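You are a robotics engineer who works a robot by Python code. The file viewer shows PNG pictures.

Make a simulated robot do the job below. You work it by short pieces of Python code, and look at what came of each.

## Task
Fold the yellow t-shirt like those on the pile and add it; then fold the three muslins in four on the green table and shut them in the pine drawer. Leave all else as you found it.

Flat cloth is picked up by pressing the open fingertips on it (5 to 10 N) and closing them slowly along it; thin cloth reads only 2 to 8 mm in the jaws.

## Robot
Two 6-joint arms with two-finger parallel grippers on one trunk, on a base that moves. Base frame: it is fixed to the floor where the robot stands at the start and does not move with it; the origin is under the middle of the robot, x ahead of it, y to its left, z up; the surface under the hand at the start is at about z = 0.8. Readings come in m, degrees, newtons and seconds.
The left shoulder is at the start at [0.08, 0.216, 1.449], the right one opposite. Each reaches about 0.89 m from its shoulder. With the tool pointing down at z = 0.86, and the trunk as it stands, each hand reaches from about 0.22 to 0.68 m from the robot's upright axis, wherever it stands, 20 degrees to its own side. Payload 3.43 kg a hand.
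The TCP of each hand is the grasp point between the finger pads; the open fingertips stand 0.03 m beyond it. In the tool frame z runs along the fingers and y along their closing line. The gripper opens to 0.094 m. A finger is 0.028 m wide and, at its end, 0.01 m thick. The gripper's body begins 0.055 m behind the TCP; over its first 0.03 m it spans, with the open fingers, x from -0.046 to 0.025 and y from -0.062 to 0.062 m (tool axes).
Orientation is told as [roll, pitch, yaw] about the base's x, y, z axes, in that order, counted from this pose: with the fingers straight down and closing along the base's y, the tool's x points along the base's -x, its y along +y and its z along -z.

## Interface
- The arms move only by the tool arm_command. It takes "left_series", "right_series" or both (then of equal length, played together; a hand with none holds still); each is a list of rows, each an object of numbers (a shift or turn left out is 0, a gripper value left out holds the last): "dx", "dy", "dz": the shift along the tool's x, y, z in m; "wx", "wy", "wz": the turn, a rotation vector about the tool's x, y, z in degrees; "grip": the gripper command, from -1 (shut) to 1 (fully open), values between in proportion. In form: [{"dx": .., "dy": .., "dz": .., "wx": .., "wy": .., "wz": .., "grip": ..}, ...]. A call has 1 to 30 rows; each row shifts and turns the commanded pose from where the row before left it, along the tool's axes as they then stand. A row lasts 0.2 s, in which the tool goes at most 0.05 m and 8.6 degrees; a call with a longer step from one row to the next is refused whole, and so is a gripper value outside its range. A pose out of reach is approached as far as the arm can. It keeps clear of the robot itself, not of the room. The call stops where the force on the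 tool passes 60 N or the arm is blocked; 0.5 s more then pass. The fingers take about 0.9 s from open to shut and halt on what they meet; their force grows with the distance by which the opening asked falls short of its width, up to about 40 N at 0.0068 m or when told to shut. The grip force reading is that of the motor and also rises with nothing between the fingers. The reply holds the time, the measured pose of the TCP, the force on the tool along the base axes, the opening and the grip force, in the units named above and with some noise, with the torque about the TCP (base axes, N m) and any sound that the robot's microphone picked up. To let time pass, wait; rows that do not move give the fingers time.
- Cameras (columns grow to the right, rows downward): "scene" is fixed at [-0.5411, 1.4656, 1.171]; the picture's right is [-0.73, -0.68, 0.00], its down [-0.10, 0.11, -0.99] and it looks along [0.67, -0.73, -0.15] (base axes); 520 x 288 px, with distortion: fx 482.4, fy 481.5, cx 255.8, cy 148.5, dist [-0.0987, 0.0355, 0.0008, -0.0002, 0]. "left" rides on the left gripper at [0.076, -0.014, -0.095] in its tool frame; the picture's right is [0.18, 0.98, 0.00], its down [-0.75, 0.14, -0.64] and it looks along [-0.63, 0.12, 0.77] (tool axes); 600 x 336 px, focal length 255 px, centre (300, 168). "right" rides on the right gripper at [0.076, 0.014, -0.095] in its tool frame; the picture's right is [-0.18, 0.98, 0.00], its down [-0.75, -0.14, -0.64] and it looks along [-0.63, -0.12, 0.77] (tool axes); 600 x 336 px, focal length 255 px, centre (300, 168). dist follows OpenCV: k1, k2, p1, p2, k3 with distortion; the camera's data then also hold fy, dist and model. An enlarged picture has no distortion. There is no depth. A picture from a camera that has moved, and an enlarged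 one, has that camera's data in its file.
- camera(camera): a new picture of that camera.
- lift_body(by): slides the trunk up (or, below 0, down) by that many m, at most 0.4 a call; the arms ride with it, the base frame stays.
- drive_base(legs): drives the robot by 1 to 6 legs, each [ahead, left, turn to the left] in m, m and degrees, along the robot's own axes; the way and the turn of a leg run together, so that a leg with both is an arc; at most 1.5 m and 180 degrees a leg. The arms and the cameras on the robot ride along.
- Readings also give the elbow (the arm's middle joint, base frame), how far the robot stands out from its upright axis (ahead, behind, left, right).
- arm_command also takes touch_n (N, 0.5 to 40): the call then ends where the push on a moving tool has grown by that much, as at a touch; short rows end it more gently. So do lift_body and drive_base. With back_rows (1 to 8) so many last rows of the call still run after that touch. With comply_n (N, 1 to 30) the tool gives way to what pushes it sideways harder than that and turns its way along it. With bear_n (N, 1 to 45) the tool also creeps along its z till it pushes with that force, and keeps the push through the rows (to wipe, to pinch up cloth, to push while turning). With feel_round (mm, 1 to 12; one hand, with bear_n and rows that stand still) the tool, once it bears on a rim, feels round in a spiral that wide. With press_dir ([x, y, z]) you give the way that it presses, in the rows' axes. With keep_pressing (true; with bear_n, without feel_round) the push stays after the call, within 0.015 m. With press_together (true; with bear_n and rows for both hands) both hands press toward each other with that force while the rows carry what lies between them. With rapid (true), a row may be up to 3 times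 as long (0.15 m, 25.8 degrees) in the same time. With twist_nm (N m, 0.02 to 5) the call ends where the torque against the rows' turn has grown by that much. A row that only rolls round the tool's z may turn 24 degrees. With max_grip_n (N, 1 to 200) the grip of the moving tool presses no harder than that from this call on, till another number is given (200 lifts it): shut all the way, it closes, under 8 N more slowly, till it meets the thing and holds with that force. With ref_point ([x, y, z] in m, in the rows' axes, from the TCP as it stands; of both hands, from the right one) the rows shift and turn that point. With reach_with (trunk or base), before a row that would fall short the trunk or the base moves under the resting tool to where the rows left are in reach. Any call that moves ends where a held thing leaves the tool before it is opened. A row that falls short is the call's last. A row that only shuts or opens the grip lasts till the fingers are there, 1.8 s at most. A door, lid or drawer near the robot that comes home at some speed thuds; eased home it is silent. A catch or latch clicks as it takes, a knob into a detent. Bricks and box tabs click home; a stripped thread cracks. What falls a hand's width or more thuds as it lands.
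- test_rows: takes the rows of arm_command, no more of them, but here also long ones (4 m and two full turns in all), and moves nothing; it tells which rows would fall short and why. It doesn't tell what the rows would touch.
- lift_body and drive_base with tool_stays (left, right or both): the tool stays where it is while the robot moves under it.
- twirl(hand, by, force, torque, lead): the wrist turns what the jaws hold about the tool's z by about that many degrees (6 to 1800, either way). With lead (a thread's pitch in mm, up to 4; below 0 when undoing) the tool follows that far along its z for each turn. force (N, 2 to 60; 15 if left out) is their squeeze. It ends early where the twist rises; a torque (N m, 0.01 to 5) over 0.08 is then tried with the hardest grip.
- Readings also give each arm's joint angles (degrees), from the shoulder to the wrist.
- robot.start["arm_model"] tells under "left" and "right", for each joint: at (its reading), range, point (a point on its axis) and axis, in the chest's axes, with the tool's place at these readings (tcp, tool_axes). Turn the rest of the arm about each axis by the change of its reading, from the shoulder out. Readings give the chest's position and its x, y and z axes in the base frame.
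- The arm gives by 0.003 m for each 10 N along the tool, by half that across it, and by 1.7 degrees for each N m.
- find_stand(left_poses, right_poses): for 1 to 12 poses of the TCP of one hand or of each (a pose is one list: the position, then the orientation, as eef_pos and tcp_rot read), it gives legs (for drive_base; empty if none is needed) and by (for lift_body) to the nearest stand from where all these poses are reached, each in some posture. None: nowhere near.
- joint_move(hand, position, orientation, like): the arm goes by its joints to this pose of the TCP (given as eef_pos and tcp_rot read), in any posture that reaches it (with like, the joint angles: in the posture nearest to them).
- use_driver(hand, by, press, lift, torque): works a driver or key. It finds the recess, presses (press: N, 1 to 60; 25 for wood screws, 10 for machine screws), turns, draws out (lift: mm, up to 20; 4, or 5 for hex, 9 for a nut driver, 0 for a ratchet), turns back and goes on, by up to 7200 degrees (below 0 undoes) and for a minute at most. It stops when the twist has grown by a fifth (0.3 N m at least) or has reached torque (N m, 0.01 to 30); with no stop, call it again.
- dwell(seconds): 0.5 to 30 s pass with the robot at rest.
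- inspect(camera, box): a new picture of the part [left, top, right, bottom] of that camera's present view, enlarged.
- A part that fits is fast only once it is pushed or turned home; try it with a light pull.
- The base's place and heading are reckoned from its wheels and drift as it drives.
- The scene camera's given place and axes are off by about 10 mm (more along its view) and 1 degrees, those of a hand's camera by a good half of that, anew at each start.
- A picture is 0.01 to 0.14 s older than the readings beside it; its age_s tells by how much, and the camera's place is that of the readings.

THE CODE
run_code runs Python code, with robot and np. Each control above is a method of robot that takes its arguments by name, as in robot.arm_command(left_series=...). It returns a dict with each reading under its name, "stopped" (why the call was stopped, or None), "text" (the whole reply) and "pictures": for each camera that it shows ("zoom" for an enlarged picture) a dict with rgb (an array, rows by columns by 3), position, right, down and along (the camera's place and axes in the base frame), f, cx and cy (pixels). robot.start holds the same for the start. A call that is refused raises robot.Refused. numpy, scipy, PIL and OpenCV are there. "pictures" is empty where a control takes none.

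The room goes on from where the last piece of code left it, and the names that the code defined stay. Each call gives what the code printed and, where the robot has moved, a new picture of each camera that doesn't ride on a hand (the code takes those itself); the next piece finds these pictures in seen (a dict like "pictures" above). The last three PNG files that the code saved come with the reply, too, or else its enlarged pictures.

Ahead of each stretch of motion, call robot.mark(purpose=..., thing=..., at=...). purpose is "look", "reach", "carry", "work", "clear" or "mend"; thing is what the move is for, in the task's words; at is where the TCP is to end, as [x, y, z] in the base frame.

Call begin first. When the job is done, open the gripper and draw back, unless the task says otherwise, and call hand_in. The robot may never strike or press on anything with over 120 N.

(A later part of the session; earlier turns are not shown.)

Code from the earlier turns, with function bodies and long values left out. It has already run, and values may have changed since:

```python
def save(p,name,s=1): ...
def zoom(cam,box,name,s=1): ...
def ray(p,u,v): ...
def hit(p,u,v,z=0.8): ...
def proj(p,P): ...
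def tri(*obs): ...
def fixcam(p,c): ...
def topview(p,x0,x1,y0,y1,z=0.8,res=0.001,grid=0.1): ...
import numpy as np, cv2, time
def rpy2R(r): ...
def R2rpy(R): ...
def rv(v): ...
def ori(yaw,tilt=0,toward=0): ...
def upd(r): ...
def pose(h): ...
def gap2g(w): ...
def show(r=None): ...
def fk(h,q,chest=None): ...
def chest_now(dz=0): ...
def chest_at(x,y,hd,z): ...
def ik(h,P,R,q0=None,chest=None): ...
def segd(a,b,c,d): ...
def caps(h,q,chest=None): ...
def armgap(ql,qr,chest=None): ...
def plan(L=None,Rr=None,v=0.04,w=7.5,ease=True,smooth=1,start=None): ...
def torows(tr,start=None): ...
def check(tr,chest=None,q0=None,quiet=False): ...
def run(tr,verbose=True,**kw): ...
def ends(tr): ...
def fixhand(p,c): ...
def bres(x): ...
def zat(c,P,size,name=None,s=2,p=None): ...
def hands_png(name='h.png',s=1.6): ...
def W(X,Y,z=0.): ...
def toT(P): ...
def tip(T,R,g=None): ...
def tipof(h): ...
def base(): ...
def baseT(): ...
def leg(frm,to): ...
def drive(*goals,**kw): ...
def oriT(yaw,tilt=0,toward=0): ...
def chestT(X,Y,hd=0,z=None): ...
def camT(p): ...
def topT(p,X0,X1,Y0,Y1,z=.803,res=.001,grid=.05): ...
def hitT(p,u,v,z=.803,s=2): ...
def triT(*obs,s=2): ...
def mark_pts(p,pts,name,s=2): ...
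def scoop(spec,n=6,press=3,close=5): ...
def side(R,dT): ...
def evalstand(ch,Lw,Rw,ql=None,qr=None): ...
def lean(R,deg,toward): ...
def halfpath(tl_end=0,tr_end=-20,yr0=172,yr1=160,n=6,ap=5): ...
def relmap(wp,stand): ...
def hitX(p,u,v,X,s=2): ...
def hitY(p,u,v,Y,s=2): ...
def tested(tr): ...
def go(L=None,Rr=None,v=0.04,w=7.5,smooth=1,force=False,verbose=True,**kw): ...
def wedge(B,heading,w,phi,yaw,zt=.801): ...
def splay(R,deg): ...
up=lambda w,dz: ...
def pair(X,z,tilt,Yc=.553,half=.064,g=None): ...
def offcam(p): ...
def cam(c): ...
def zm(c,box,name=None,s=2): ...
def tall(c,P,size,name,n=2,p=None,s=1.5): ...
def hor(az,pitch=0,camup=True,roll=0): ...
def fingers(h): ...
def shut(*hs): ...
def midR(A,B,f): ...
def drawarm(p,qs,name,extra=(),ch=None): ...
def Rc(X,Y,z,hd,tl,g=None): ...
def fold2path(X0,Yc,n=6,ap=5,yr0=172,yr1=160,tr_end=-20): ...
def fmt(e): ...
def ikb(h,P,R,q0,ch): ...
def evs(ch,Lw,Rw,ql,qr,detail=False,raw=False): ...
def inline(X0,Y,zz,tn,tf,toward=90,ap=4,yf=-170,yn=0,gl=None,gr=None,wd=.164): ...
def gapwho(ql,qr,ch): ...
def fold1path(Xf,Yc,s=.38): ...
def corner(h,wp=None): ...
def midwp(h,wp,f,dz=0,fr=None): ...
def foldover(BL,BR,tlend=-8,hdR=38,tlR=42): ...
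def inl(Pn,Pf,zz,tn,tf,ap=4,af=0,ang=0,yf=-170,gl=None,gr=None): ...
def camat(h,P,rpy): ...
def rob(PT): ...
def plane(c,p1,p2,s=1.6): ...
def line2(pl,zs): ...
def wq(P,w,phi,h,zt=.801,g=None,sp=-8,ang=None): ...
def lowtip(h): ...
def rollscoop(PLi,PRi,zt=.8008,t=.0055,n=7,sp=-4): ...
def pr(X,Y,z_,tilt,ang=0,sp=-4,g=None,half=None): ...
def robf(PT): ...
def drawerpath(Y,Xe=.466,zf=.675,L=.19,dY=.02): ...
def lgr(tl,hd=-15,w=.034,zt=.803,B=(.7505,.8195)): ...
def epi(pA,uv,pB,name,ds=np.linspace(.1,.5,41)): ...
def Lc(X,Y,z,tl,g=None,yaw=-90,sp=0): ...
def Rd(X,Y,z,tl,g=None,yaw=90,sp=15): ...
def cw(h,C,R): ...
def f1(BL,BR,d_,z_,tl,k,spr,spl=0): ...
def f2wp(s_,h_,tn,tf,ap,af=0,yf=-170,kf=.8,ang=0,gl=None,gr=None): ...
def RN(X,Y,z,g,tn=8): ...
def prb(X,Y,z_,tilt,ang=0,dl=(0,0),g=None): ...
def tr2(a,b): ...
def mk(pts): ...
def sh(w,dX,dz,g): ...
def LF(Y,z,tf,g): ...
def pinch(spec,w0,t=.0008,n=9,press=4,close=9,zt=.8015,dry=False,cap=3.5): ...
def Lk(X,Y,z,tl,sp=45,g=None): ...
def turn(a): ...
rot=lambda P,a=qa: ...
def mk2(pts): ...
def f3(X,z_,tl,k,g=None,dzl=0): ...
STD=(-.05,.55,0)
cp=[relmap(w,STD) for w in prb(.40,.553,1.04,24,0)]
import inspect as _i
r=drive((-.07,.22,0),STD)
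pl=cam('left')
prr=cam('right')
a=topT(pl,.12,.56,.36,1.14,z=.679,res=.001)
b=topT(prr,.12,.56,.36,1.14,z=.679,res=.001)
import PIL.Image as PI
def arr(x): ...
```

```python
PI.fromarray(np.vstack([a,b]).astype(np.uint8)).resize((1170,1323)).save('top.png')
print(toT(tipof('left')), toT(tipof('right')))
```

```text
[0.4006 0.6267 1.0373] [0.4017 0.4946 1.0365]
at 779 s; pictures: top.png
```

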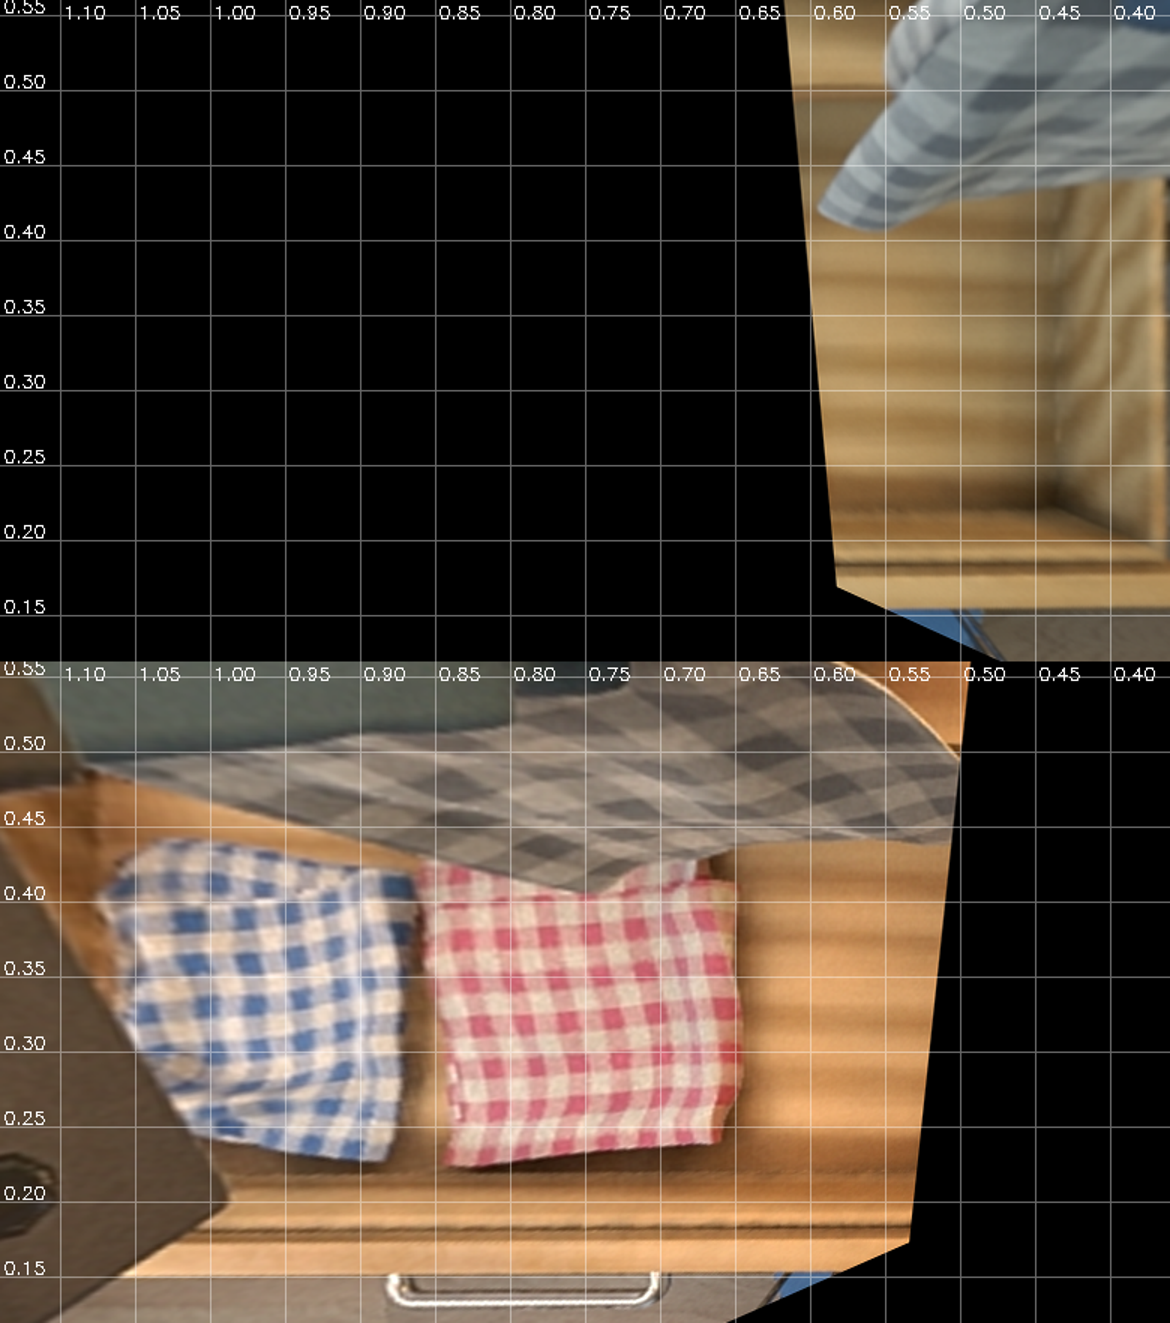

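```python
Ym=.554
wps=[prb(.380,Ym+.003,.985,24),prb(.380,Ym,.925,24),prb(.436,Ym,.872,24)]
L=[w[0] for w in wps]; Rr=[w[1] for w in wps]
tr=plan(L,Rr,.02,7.5,smooth=1); check(tr); print(tested(tr))
# camera positions on the later path
for X,z_,t_ in [(.436,.872,24),(.393,.812,15),(.338,.769,8),(.295,.718,3),(.272,.700,1),(.256,.700,1)]:
    l,r_=prb(X,Ym,z_,t_)
    print(X,z_,toT(r_[0]+r_[1]@np.array([.076,.014,-.095])),toT(l[0]+l[1]@np.array([.076,-.014,-.095])))
a=topT(pl,.12,.66,.30,.8,z=.80,res=.001); b=topT(prr,.12,.66,.30,.8,z=.80,res=.001)
PI.fromarray(np.hstack([a,b]).astype(np.uint8)).save('top.png')
```

```text
left rows 11 bad [] err [0. 0.] qmin [ -28.   -9.    0.  103.   -8. -105.  -68.] qmax [-24.  -2.   0. 130.  -6. -77. -64.] step 4.0 lowest link 0.958
right rows 11 bad [] err [0. 0.] qmin [ -27.   -9.    0.  104.   -7. -105.  -68.] qmax [-23.  -1.   0. 130.  -5. -77. -65.] step 4.0 lowest link 0.958
arm gap 0.05 at 5
every row is in reach
0.436 0.872 [0.3746 0.4038 0.9754] [0.3746 0.7042 0.9754]
0.393 0.812 [0.3486 0.4038 0.9237] [0.3486 0.7042 0.9237]
0.338 0.769 [0.3075 0.4038 0.8853] [0.3075 0.7042 0.8853]
0.295 0.718 [0.2748 0.4038 0.8365] [0.2748 0.7042 0.8365]
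0.272 0.7 [0.2559 0.4038 0.8191] [0.2559 0.7042 0.8191]
0.256 0.7 [0.2399 0.4038 0.8191] [0.2399 0.7042 0.8191]
at 779 s; pictures: scene, top.png
```

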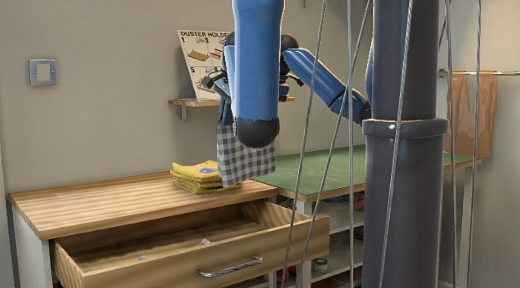

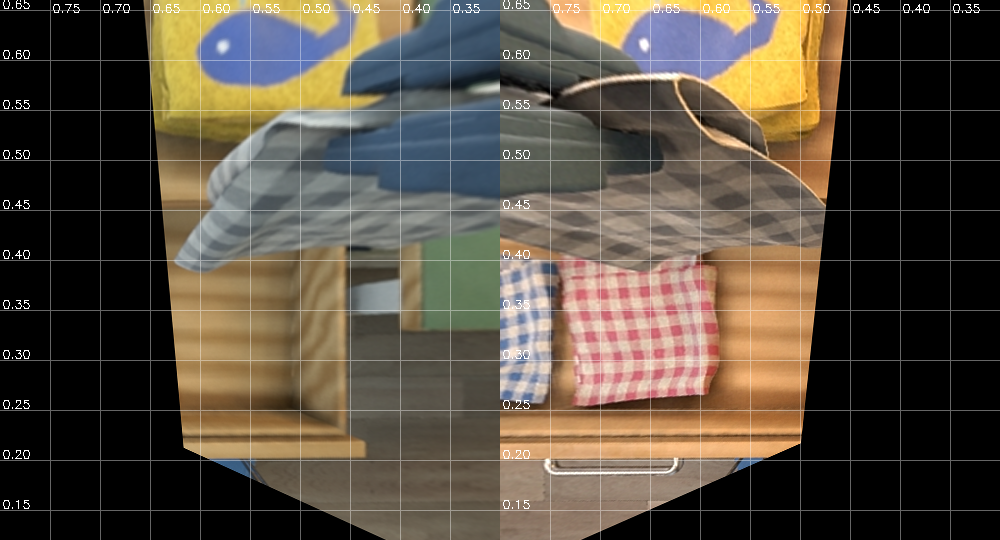

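```python
wps=[prb(.380,.564,.985,24),prb(.380,.564,.925,24),prb(.436,.556,.874,24)]
robot.mark(purpose="carry",thing="grey muslin",at=[float(x) for x in wps[-1][0][0]])
r=go([w[0] for w in wps],[w[1] for w in wps],v=.02,w=7.5,verbose=True); print(r['stopped'])
hands_png()
zat('scene',W(.42,.55,.76),130,'z.png') if False else None
```

```text
left rows 11 bad [] err [0. 0.] qmin [ -26.   -9.    0.  104.   -7. -105.  -69.] qmax [-23.  -2.   0. 131.  -6. -78. -66.] step 4.0 lowest link 0.96
right rows 11 bad [] err [0. 0.] qmin [ -29.   -8.    0.  104.   -8. -105.  -68.] qmax [-23.  -1.   0. 129.  -5. -77. -64.] step 4.0 lowest link 0.96
arm gap 0.05 at 5
left [0.5129 0.5496 0.9018] [24.1, -3.5, -100.6] F [-2.0, -1.5, -0.5] gap 0.0097 39.5 q [-23.3, -2.7, 0.0, 104.1, -5.8, -77.8, -67.7]
right [0.4922 0.4161 0.9009] [-24.2, -3.7, 82.7] F [1.1, 1.3, -0.5] gap 0.0094 39.1 q [-23.3, -2.7, 0.0, 103.9, -5.8, -77.5, -67.3]
t 781.9 base [0.031, 0.5579, -8.7] chest [0.0339, 0.555, 1.4259] out [0.5, 0.4, 0.35, 0.36]
  > left joints allow a turn about the tool's z of: [100.0, -240.0]
  > right joints allow a turn about the tool's z of: [240.0, -100.0]
  > stops so far: 1
wall 12.5
None
at 783 s; pictures: scene, h.png
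```

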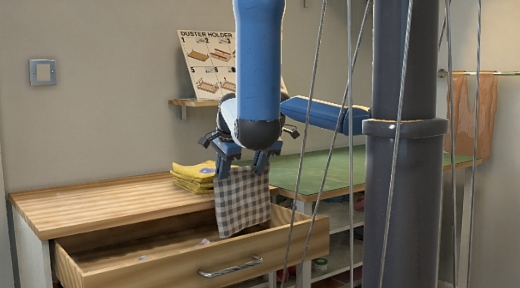

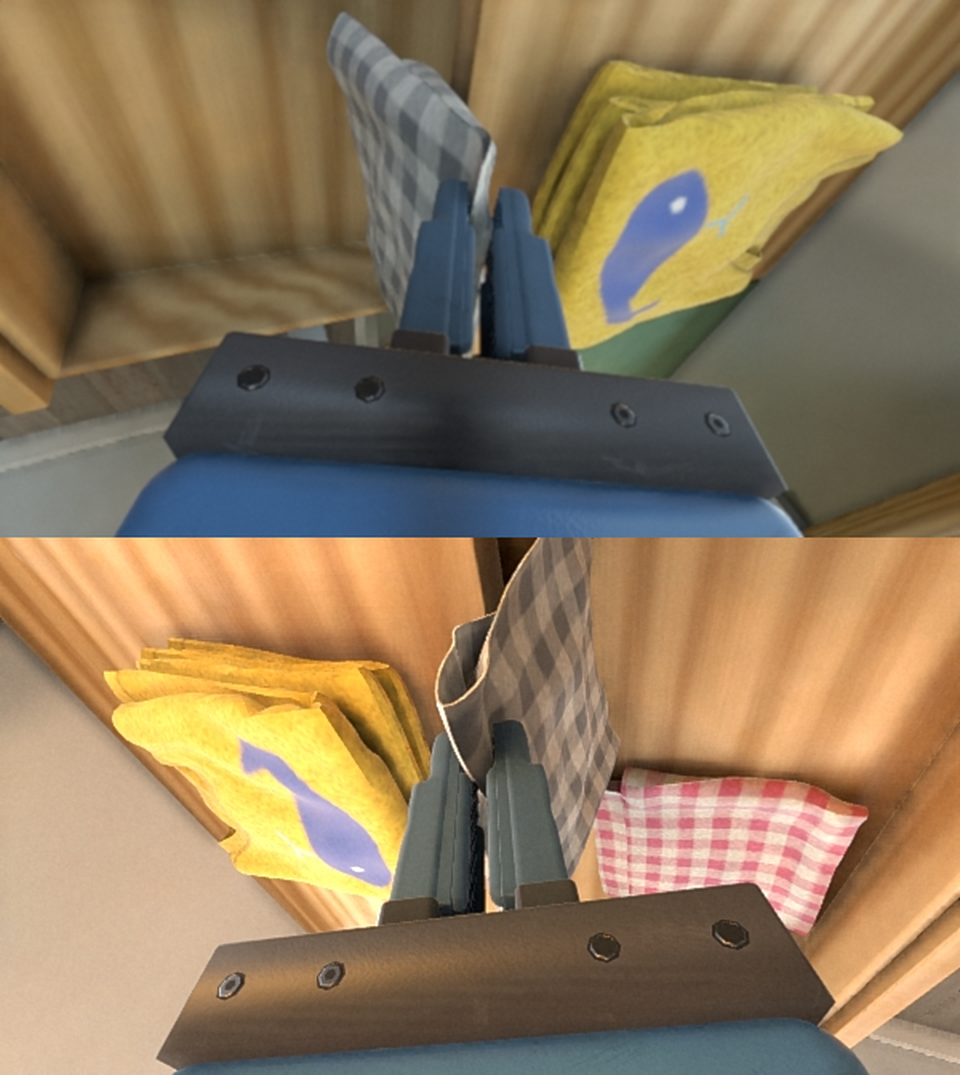

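```python
z1=zm('scene',[190,150,310,260],'z.png')
pl=cam('left'); prr=cam('right')
# bottom corners: left cam sees near-left bottom corner; right cam sees it too
print(toT(tipof('left')), toT(tipof('right')))
print('left-bottom corner tri', tr2.__doc__)
```

```text
[0.4361 0.6188 0.8745] [0.4358 0.4878 0.8736]
left-bottom corner tri None
at 783 s; pictures: z.png
```

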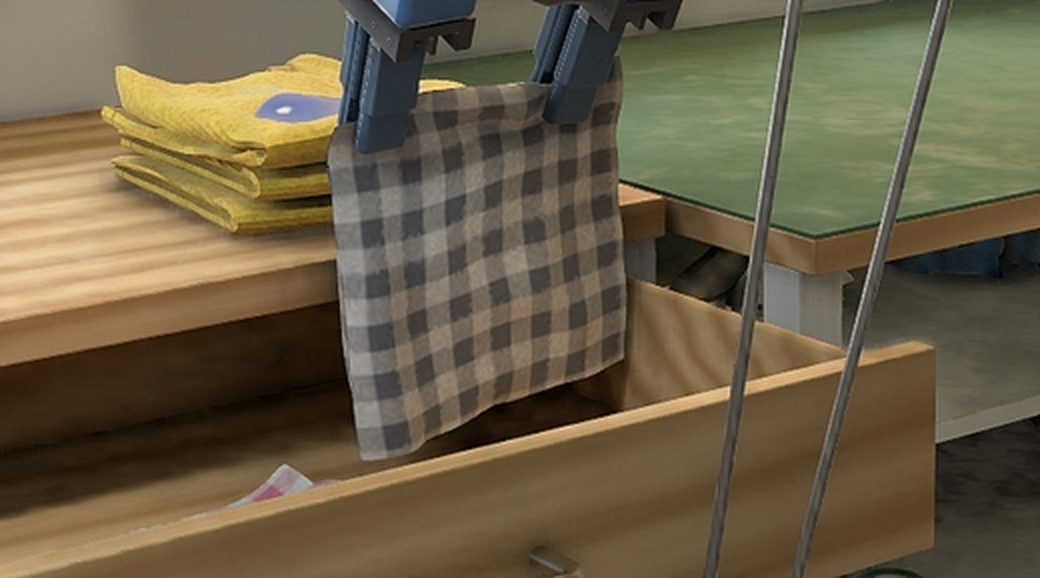

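```python
print(z1['rgb'].shape)
s_=1040/z1['rgb'].shape[1]
for X in (.41,.43,.45):
    print(X,[hitX(z1,u,v,X,s=s_).round(3) for u,v in [(360,458),(623,360),(500,405),(330,165),(620,60),(378,152),(565,123)]])
# near-left bottom corner from the hand cameras
print(tr2((pl,343/1.6,12/1.6),(prr,572/1.6,(878-537.6)/1.6)))
print(tr2((pl,343/1.6,12/1.6),(z1,360/s_,458/s_)))
```

```text
(289, 520, 3)
0.41 [array([0.41 , 0.658, 0.701]), array([0.41 , 0.471, 0.721]), array([0.41 , 0.562, 0.712]), array([0.41 , 0.673, 0.87 ]), array([0.41 , 0.471, 0.905]), array([0.41 , 0.642, 0.873]), array([0.41 , 0.512, 0.872])]
0.43 [array([0.43 , 0.646, 0.692]), array([0.43 , 0.455, 0.714]), array([0.43 , 0.548, 0.704]), array([0.43 , 0.661, 0.865]), array([0.43 , 0.456, 0.9  ]), array([0.43 , 0.629, 0.868]), array([0.43 , 0.498, 0.867])]
0.45 [array([0.45 , 0.633, 0.684]), array([0.45 , 0.44 , 0.706]), array([0.45 , 0.534, 0.696]), array([0.45 , 0.649, 0.86 ]), array([0.45 , 0.44 , 0.896]), array([0.45 , 0.616, 0.863]), array([0.45 , 0.483, 0.862])]
(array([0.417, 0.66 , 0.796]), array([0.0139, 0.0139]))
(array([0.422, 0.643, 0.695]), array([0.0066, 0.0066]))
at 783 s; pictures: none, as the robot has not moved
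```

```python
Ym=.552
wps=[prb(.442,Ym,.858,24,0,(0,.007)),prb(.428,Ym,.841,21,0,(0,.007)),prb(.396,Ym,.813,15,0,(0,.005)),prb(.338,Ym,.768,8,0,(0,.002)),prb(.295,Ym,.719,3),prb(.272,Ym,.700,1)]
robot.mark(purpose="carry",thing="grey muslin",at=[float(x) for x in wps[-1][0][0]])
r=go([w[0] for w in wps],[w[1] for w in wps],v=.012,w=7.5,verbose=True); print(r['stopped'])
hands_png()
pl=cam('left'); prr=cam('right')
a=topT(pl,.17,.52,.38,.72,z=.688,res=.001); b=topT(prr,.17,.52,.38,.72,z=.688,res=.001)
PI.fromarray(np.hstack([a,b]).astype(np.uint8)).resize((int(1.6*(a.shape[1]+b.shape[1])),int(1.6*a.shape[0]))).save('top.png')
```

```text
left rows 22 bad [] err [0. 0.] qmin [-30.  -9.   0.  82.  -6. -78. -68.] qmax [-23.  -2.   0. 102.   3. -70. -61.] step 2.0 lowest link 0.798
right rows 22 bad [] err [0. 0.] qmin [-29.  -9.   0.  82.  -5. -77. -68.] qmax [-23.  -2.   0. 102.   3. -70. -62.] step 2.0 lowest link 0.798
arm gap 0.05 at 0
left [0.3619 0.5711 0.7294] [1.0, -4.0, -98.5] F [-0.5, -2.1, 1.0] gap 0.0097 39.6 q [-29.6, -8.9, 0.0, 81.9, 3.1, -70.1, -61.1]
right [0.342  0.4379 0.7304] [-0.8, -4.3, 81.6] F [0.6, 2.0, -0.1] gap 0.0094 38.7 q [-28.8, -9.0, 0.0, 82.2, 3.6, -70.4, -62.6]
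t 788.1 base [0.031, 0.5579, -8.7] chest [0.0342, 0.555, 1.4259] out [0.37, 0.4, 0.35, 0.36]
  > left joints allow a turn about the tool's z of: [110.0, -230.0]
  > right joints allow a turn about the tool's z of: [230.0, -110.0]
  > stops so far: 1
wall 24.0
None
at 788 s; pictures: scene, h.png, top.png
```

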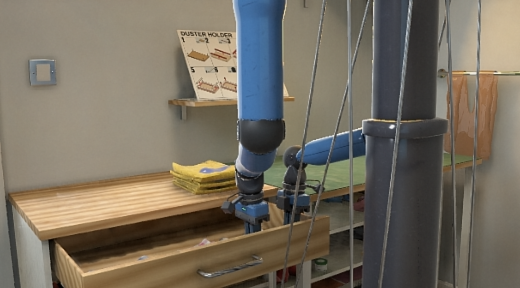

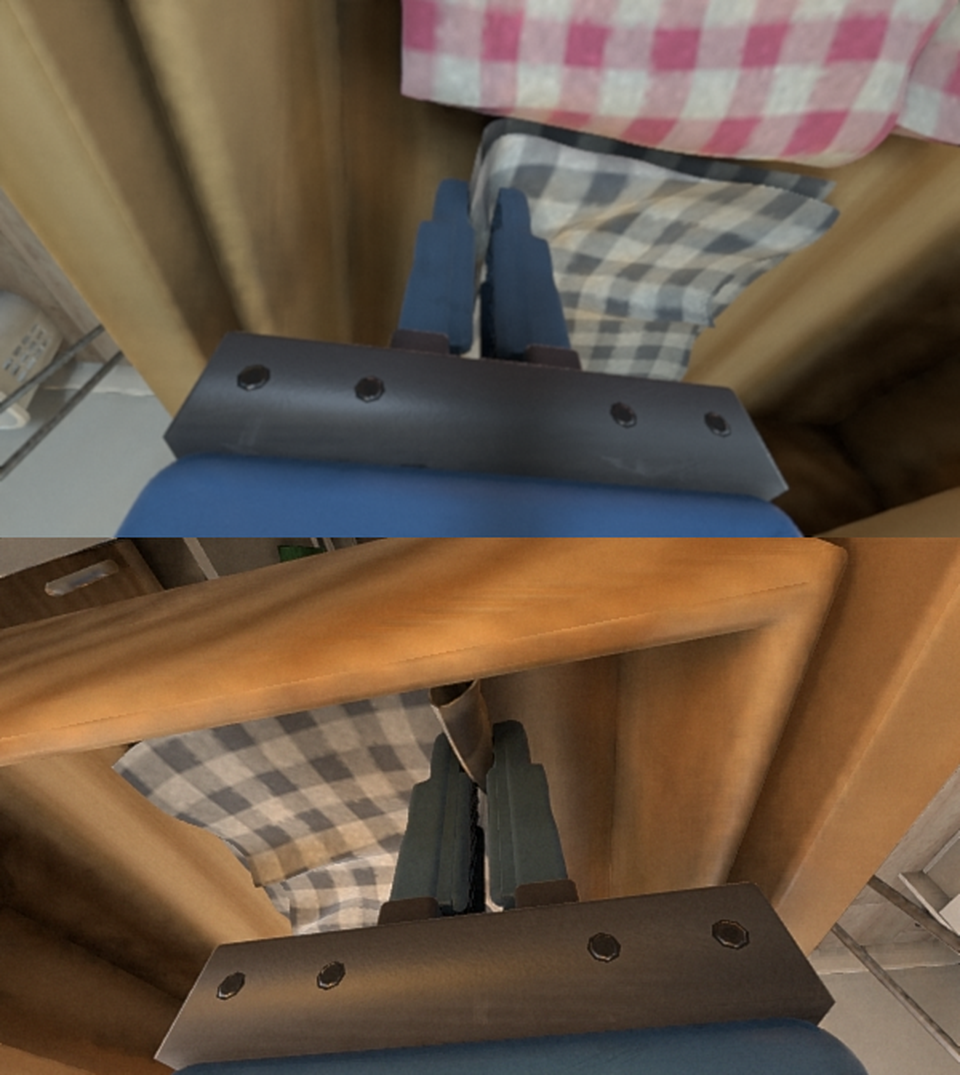

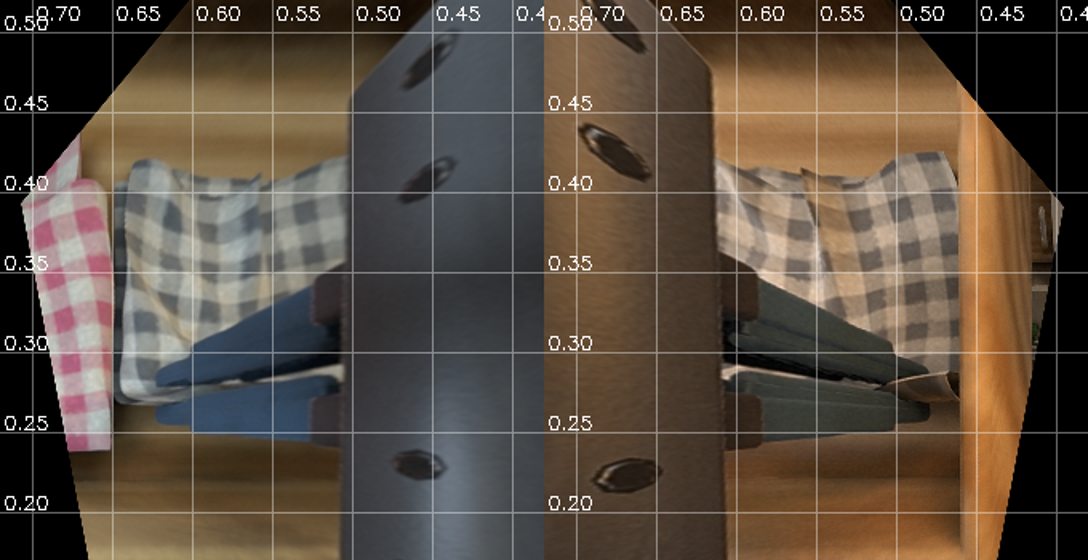

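```python
za=zm('left',[300,60,560,250],'za.png'); zb=zm('right',[50,70,310,260],'zb.png')
```

```text
at 788 s; pictures: za.png, zb.png
```

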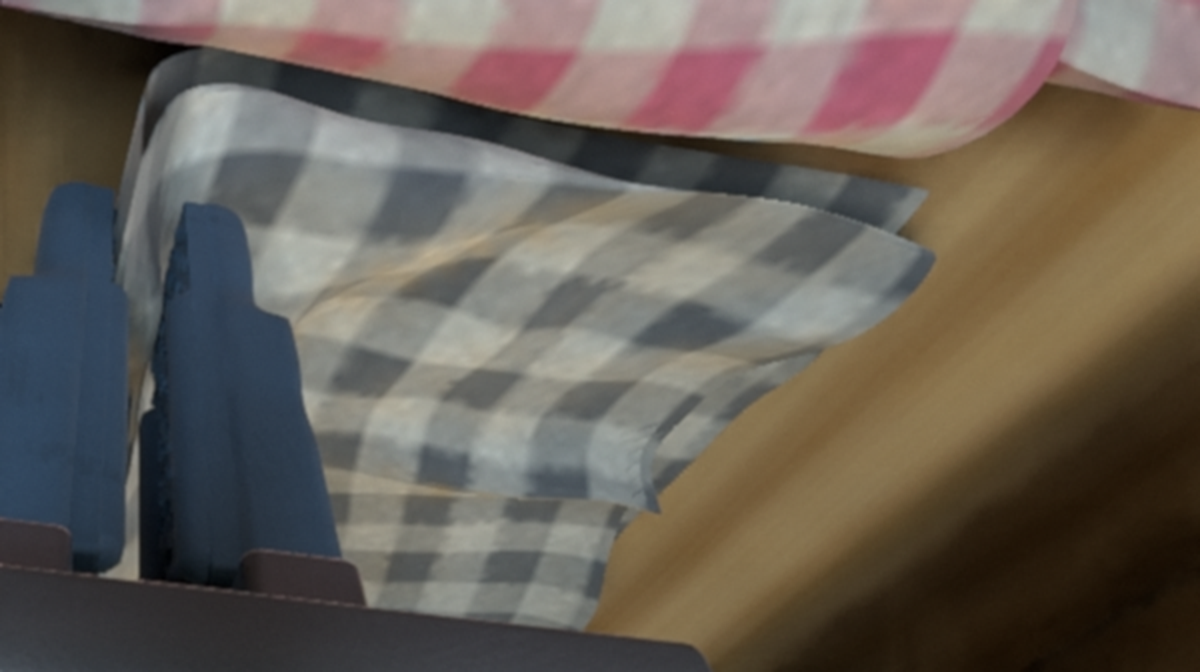

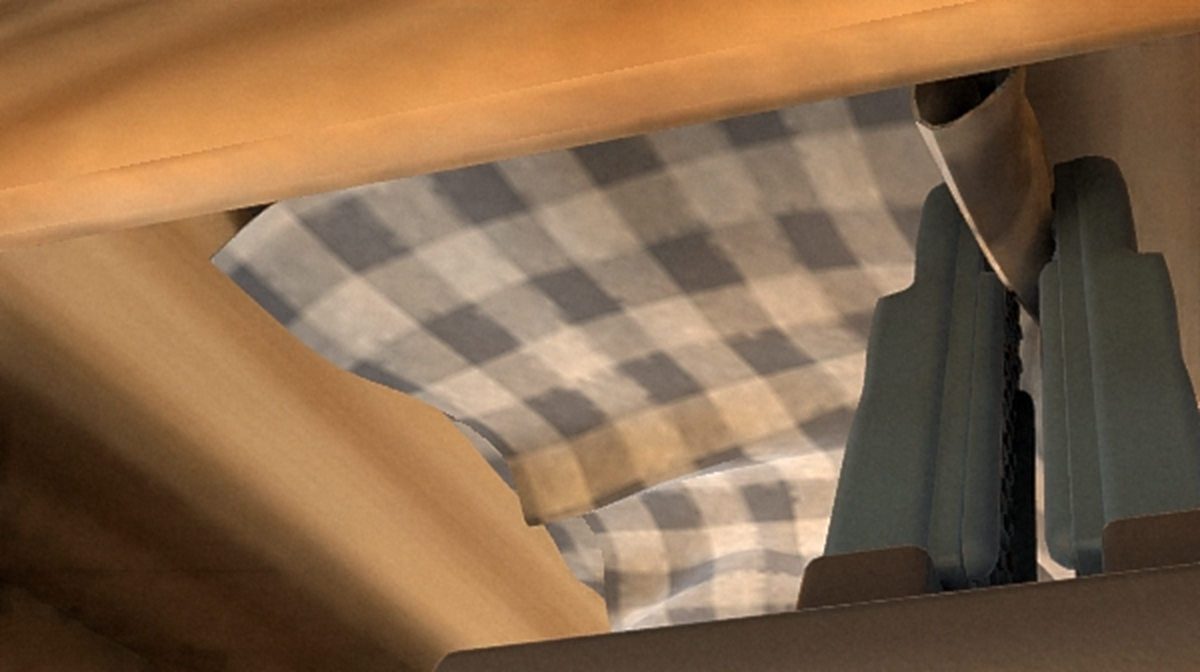

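```python
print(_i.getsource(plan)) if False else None
robot.mark(purpose="clear",thing="grey muslin",at=[float(x) for x in prb(.33,Ym,.875,10)[0][0]])
g=.022
w0=prb(.2715,Ym,.700,1,g=g)
import inspect as _i
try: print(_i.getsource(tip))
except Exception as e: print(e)
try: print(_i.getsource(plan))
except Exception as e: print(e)
print(w0)
```

```text
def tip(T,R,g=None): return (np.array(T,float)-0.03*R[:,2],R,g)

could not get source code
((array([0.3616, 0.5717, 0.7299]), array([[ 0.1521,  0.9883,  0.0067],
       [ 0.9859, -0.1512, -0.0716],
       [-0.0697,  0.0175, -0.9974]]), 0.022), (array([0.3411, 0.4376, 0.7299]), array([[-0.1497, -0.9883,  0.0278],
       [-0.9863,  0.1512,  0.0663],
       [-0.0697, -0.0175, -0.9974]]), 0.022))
at 788 s; pictures: none, as the robot has not moved
```

```python
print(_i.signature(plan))
import dis
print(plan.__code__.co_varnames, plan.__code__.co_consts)
wps=[prb(.266,Ym,.699,1,g=.022)]
tr=plan([w[0] for w in wps],[w[1] for w in wps],.002,7.5,smooth=1)
print(type(tr), {k:len(v) for k,v in tr.items()} if isinstance(tr,dict) else len(tr))
print(tr)
```

```text
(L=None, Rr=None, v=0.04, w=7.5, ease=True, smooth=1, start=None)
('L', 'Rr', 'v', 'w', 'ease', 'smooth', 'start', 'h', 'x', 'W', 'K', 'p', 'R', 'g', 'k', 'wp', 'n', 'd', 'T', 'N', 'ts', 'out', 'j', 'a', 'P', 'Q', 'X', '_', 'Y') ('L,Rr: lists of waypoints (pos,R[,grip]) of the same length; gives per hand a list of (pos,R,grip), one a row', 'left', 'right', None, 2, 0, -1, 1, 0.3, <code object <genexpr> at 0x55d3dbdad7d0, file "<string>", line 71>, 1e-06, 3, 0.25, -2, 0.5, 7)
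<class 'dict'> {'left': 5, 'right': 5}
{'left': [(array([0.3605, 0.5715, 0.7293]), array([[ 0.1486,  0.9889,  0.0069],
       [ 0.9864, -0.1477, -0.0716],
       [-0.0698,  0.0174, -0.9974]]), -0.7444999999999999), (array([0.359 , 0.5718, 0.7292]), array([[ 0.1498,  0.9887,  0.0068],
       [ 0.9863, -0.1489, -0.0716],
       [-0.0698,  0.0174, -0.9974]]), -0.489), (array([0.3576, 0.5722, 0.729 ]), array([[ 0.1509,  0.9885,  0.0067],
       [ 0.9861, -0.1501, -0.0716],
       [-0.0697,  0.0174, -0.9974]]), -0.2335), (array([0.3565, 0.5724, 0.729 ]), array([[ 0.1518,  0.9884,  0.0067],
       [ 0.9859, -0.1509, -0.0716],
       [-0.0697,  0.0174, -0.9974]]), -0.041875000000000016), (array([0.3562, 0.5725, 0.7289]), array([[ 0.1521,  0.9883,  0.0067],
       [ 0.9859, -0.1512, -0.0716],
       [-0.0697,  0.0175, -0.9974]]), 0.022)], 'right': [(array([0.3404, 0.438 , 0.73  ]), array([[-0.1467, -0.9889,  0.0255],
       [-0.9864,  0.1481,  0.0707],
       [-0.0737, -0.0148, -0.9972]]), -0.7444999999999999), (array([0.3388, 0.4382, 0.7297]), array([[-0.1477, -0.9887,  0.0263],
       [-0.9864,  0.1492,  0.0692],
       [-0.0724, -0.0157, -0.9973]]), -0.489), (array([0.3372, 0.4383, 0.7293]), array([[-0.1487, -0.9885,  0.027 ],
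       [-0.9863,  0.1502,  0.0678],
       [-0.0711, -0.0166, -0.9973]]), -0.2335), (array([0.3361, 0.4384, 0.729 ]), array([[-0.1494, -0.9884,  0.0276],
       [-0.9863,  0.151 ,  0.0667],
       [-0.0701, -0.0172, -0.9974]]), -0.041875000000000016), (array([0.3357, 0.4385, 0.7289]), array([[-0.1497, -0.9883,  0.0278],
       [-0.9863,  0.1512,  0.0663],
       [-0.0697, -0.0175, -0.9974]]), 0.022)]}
at 788 s; pictures: none, as the robot has not moved
```

```python
g=gap2g(.022); print(g)
wps=[prb(.266,Ym,.699,1,g=g)]
r=go([w[0] for w in wps],[w[1] for w in wps],v=.002,verbose=False); print(r['stopped'])
wps=[prb(.256,Ym,.703,1,g=g),prb(.254,Ym,.735,1,g=g)]
r=go([w[0] for w in wps],[w[1] for w in wps],v=.008,verbose=False); print(r['stopped'])
show(r)
hands_png()
```

```text
-0.5319148936170213
None
None
left [0.3442 0.5751 0.7644] [1.1, -4.0, -99.0] F [-0.6, -0.2, -0.6] gap 0.023 0.1 q [-31.3, -13.3, 0.0, 92.5, 3.0, -76.2, -59.5]
right [0.324  0.4411 0.7652] [-0.9, -3.6, 81.1] F [-0.6, 0.3, -2.2] gap 0.0222 0.1 q [-31.3, -13.2, 0.0, 92.6, 2.6, -76.8, -59.1]
t 791.4 base [0.031, 0.5579, -8.7] chest [0.0339, 0.555, 1.4259] out [0.35, 0.4, 0.35, 0.36]
  > left joints allow a turn about the tool's z of: [110.0, -230.0]
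  > right joints allow a turn about the tool's z of: [230.0, -110.0]
  > stops so far: 1
at 791 s; pictures: scene, h.png
```

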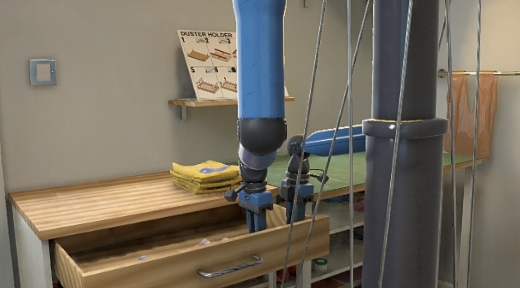

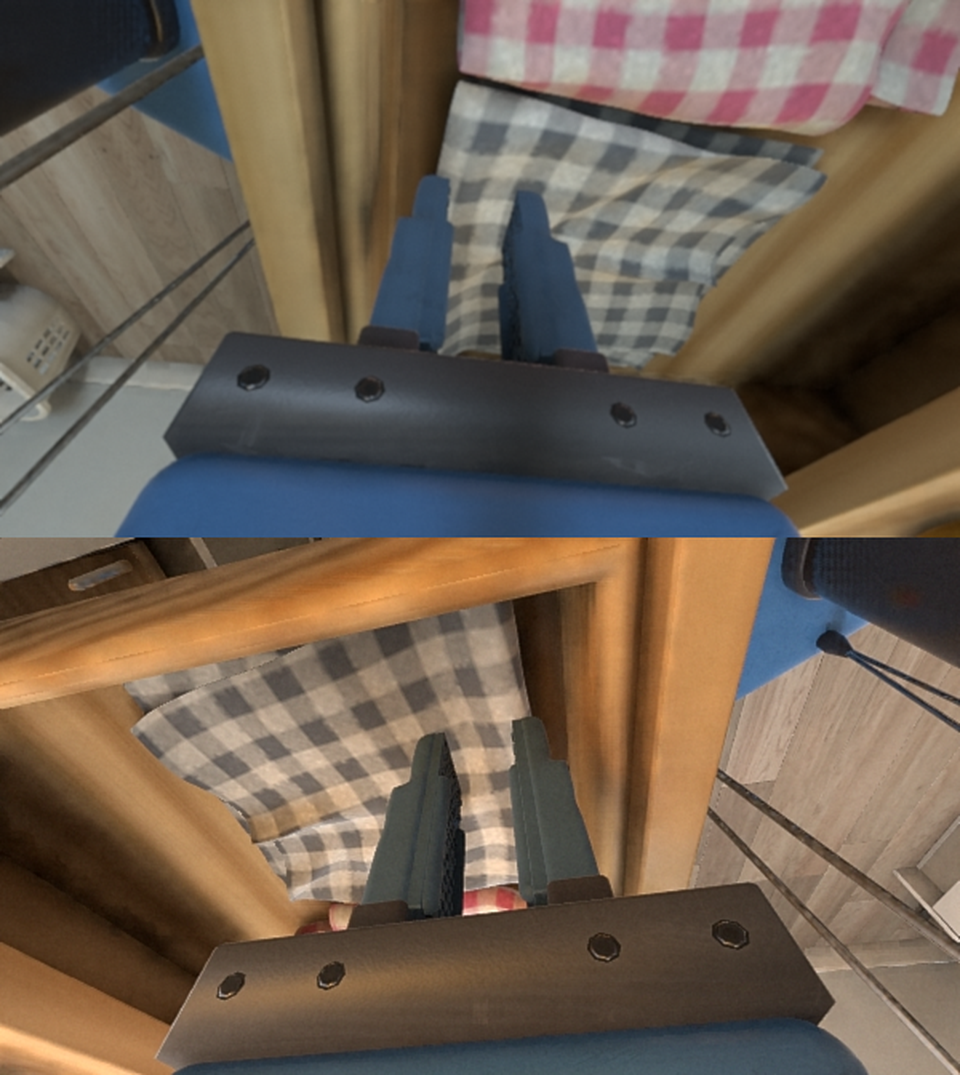

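```python
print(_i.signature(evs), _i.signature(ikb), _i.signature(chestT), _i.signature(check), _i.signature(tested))
def Lw(X,Y,z_,tilt,g=None,sp=0,yaw=-90): return tip(W(X,Y,z_),splay(oriT(yaw,tilt,0),sp) if sp else oriT(yaw,tilt,0),g)
def Rw(X,Y,z_,tilt,g=None,sp=0,yaw=90): return tip(W(X,Y,z_),splay(oriT(yaw,tilt,0),sp) if sp else oriT(yaw,tilt,0),g)
Rrest=Rw(.30,.44,1.0,12,sp=-4)
for Yp in (.64,.767,.89):
  for t0 in (20,30):
    L=[Lw(.25,.62,.81,3,sp=-4),Lw(.20,(.62+Yp)/2,.84,12),Lw(.15,Yp,.80,t0),Lw(.16,Yp,.725,t0),Lw(.33,Yp,.72,42),Lw(.47,Yp,.715,52)]
    Rr=[Rw(.255,.485,.81,3,sp=-4),Rw(.28,.46,.92,8,sp=-4)]+[Rrest]*4
    tr=plan(L,Rr,.04,8,smooth=1); print('Y',Yp,'tilt',t0); check(tr)
    try: print(tested(tr)[:600])
    except Exception as e: print(e)
```

```text
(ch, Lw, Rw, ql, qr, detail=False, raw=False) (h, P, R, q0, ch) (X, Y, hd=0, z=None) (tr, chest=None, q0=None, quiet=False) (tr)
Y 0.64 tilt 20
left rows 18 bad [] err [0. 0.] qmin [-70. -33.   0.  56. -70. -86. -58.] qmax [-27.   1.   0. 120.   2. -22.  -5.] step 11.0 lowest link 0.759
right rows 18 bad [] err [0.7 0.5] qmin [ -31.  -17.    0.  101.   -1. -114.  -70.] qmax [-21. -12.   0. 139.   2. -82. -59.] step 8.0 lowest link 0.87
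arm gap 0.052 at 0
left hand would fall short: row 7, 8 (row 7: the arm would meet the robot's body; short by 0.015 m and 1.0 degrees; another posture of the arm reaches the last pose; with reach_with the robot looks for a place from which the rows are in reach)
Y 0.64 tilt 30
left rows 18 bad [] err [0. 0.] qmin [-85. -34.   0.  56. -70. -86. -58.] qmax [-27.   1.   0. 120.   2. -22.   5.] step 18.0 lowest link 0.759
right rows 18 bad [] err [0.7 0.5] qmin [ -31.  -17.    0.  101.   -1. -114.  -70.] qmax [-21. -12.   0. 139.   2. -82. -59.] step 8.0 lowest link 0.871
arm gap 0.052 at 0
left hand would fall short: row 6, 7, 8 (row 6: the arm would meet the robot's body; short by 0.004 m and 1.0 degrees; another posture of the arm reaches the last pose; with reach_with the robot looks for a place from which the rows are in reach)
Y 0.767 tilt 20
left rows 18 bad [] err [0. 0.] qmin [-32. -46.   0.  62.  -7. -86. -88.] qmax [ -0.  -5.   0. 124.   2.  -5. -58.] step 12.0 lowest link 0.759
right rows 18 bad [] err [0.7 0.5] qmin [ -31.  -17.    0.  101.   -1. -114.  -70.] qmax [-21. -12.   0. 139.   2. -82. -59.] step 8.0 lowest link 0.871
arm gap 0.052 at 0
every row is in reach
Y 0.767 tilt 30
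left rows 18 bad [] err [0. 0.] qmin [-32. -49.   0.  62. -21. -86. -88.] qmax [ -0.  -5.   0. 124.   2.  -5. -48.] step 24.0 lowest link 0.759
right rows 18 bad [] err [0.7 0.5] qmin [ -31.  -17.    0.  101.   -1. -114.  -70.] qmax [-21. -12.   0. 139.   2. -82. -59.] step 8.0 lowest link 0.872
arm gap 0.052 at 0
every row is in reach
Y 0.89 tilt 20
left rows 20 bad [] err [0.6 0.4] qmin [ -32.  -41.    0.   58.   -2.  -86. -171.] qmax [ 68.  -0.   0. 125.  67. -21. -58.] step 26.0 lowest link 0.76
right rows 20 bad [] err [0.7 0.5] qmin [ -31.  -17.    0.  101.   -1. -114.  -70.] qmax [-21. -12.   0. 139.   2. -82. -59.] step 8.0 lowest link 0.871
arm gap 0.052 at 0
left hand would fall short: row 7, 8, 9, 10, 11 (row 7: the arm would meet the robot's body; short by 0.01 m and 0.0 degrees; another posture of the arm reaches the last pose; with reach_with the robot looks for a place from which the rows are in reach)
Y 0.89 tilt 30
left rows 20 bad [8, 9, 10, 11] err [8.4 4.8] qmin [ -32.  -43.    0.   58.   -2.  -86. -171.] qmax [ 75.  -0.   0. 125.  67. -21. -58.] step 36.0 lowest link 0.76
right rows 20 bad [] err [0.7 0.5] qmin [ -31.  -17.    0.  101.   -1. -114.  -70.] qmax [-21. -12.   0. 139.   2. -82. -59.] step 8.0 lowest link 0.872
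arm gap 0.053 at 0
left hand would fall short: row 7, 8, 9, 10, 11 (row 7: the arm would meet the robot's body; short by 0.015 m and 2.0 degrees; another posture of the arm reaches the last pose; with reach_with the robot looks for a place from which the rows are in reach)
at 791 s; pictures: scene
```

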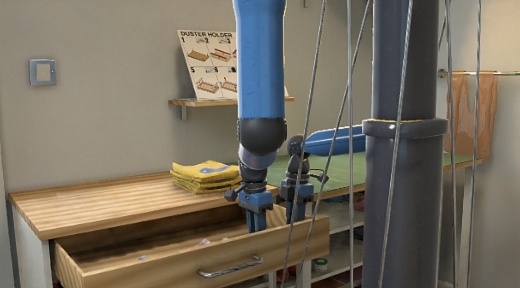

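```python
L=[Lw(.255,.620,.80,3,sp=-4),Lw(.258,.635,.87,14,sp=-2)]
Rr=[Rw(.256,.486,.81,3,sp=-4),Rw(.30,.46,.95,10,sp=-4)]
robot.mark(purpose="clear",thing="grey muslin",at=[float(x) for x in L[-1][0]])
r=go(L,Rr,v=.03,w=7.5,verbose=True); print(r['stopped'])
hands_png()
pl=cam('left'); prr=cam('right')
a=topT(pl,.12,.52,.38,1.14,z=.69,res=.001); b=topT(prr,.12,.52,.38,1.14,z=.69,res=.001)
PI.fromarray(np.vstack([a,b]).astype(np.uint8)).resize((int(1.5*a.shape[1]),int(3*a.shape[0]))).save('top.png')
```

```text
left rows 9 bad [] err [0. 0.] qmin [-36. -23.   0.  98.  -7. -88. -59.] qmax [-32. -15.   0. 123.   3. -80. -54.] step 5.0 lowest link 0.856
right rows 9 bad [] err [0. 0.] qmin [ -31.  -17.    0.   99.   -1. -107.  -66.] qmax [-25. -13.   0. 131.   2. -81. -59.] step 6.0 lowest link 0.861
arm gap 0.051 at 0
left [0.3449 0.5899 0.8991] [13.7, -2.0, -99.3] F [-0.7, -0.4, -0.4] gap 0.023 0.0 q [-36.0, -22.5, 0.0, 122.9, -6.3, -88.2, -54.7]
right [0.3618 0.407  0.9794] [-9.8, -4.0, 81.9] F [0.0, 0.3, -2.0] gap 0.0222 0.0 q [-24.4, -12.6, 0.0, 130.7, -0.4, -107.5, -66.1]
t 793.8 base [0.031, 0.5579, -8.7] chest [0.034, 0.555, 1.4259] out [0.38, 0.4, 0.35, 0.36]
  > left joints allow a turn about the tool's z of: [110.0, -220.0]
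  > right joints allow a turn about the tool's z of: [230.0, -100.0]
  > stops so far: 1
wall 3.6
None
at 794 s; pictures: scene, h.png, top.png
```

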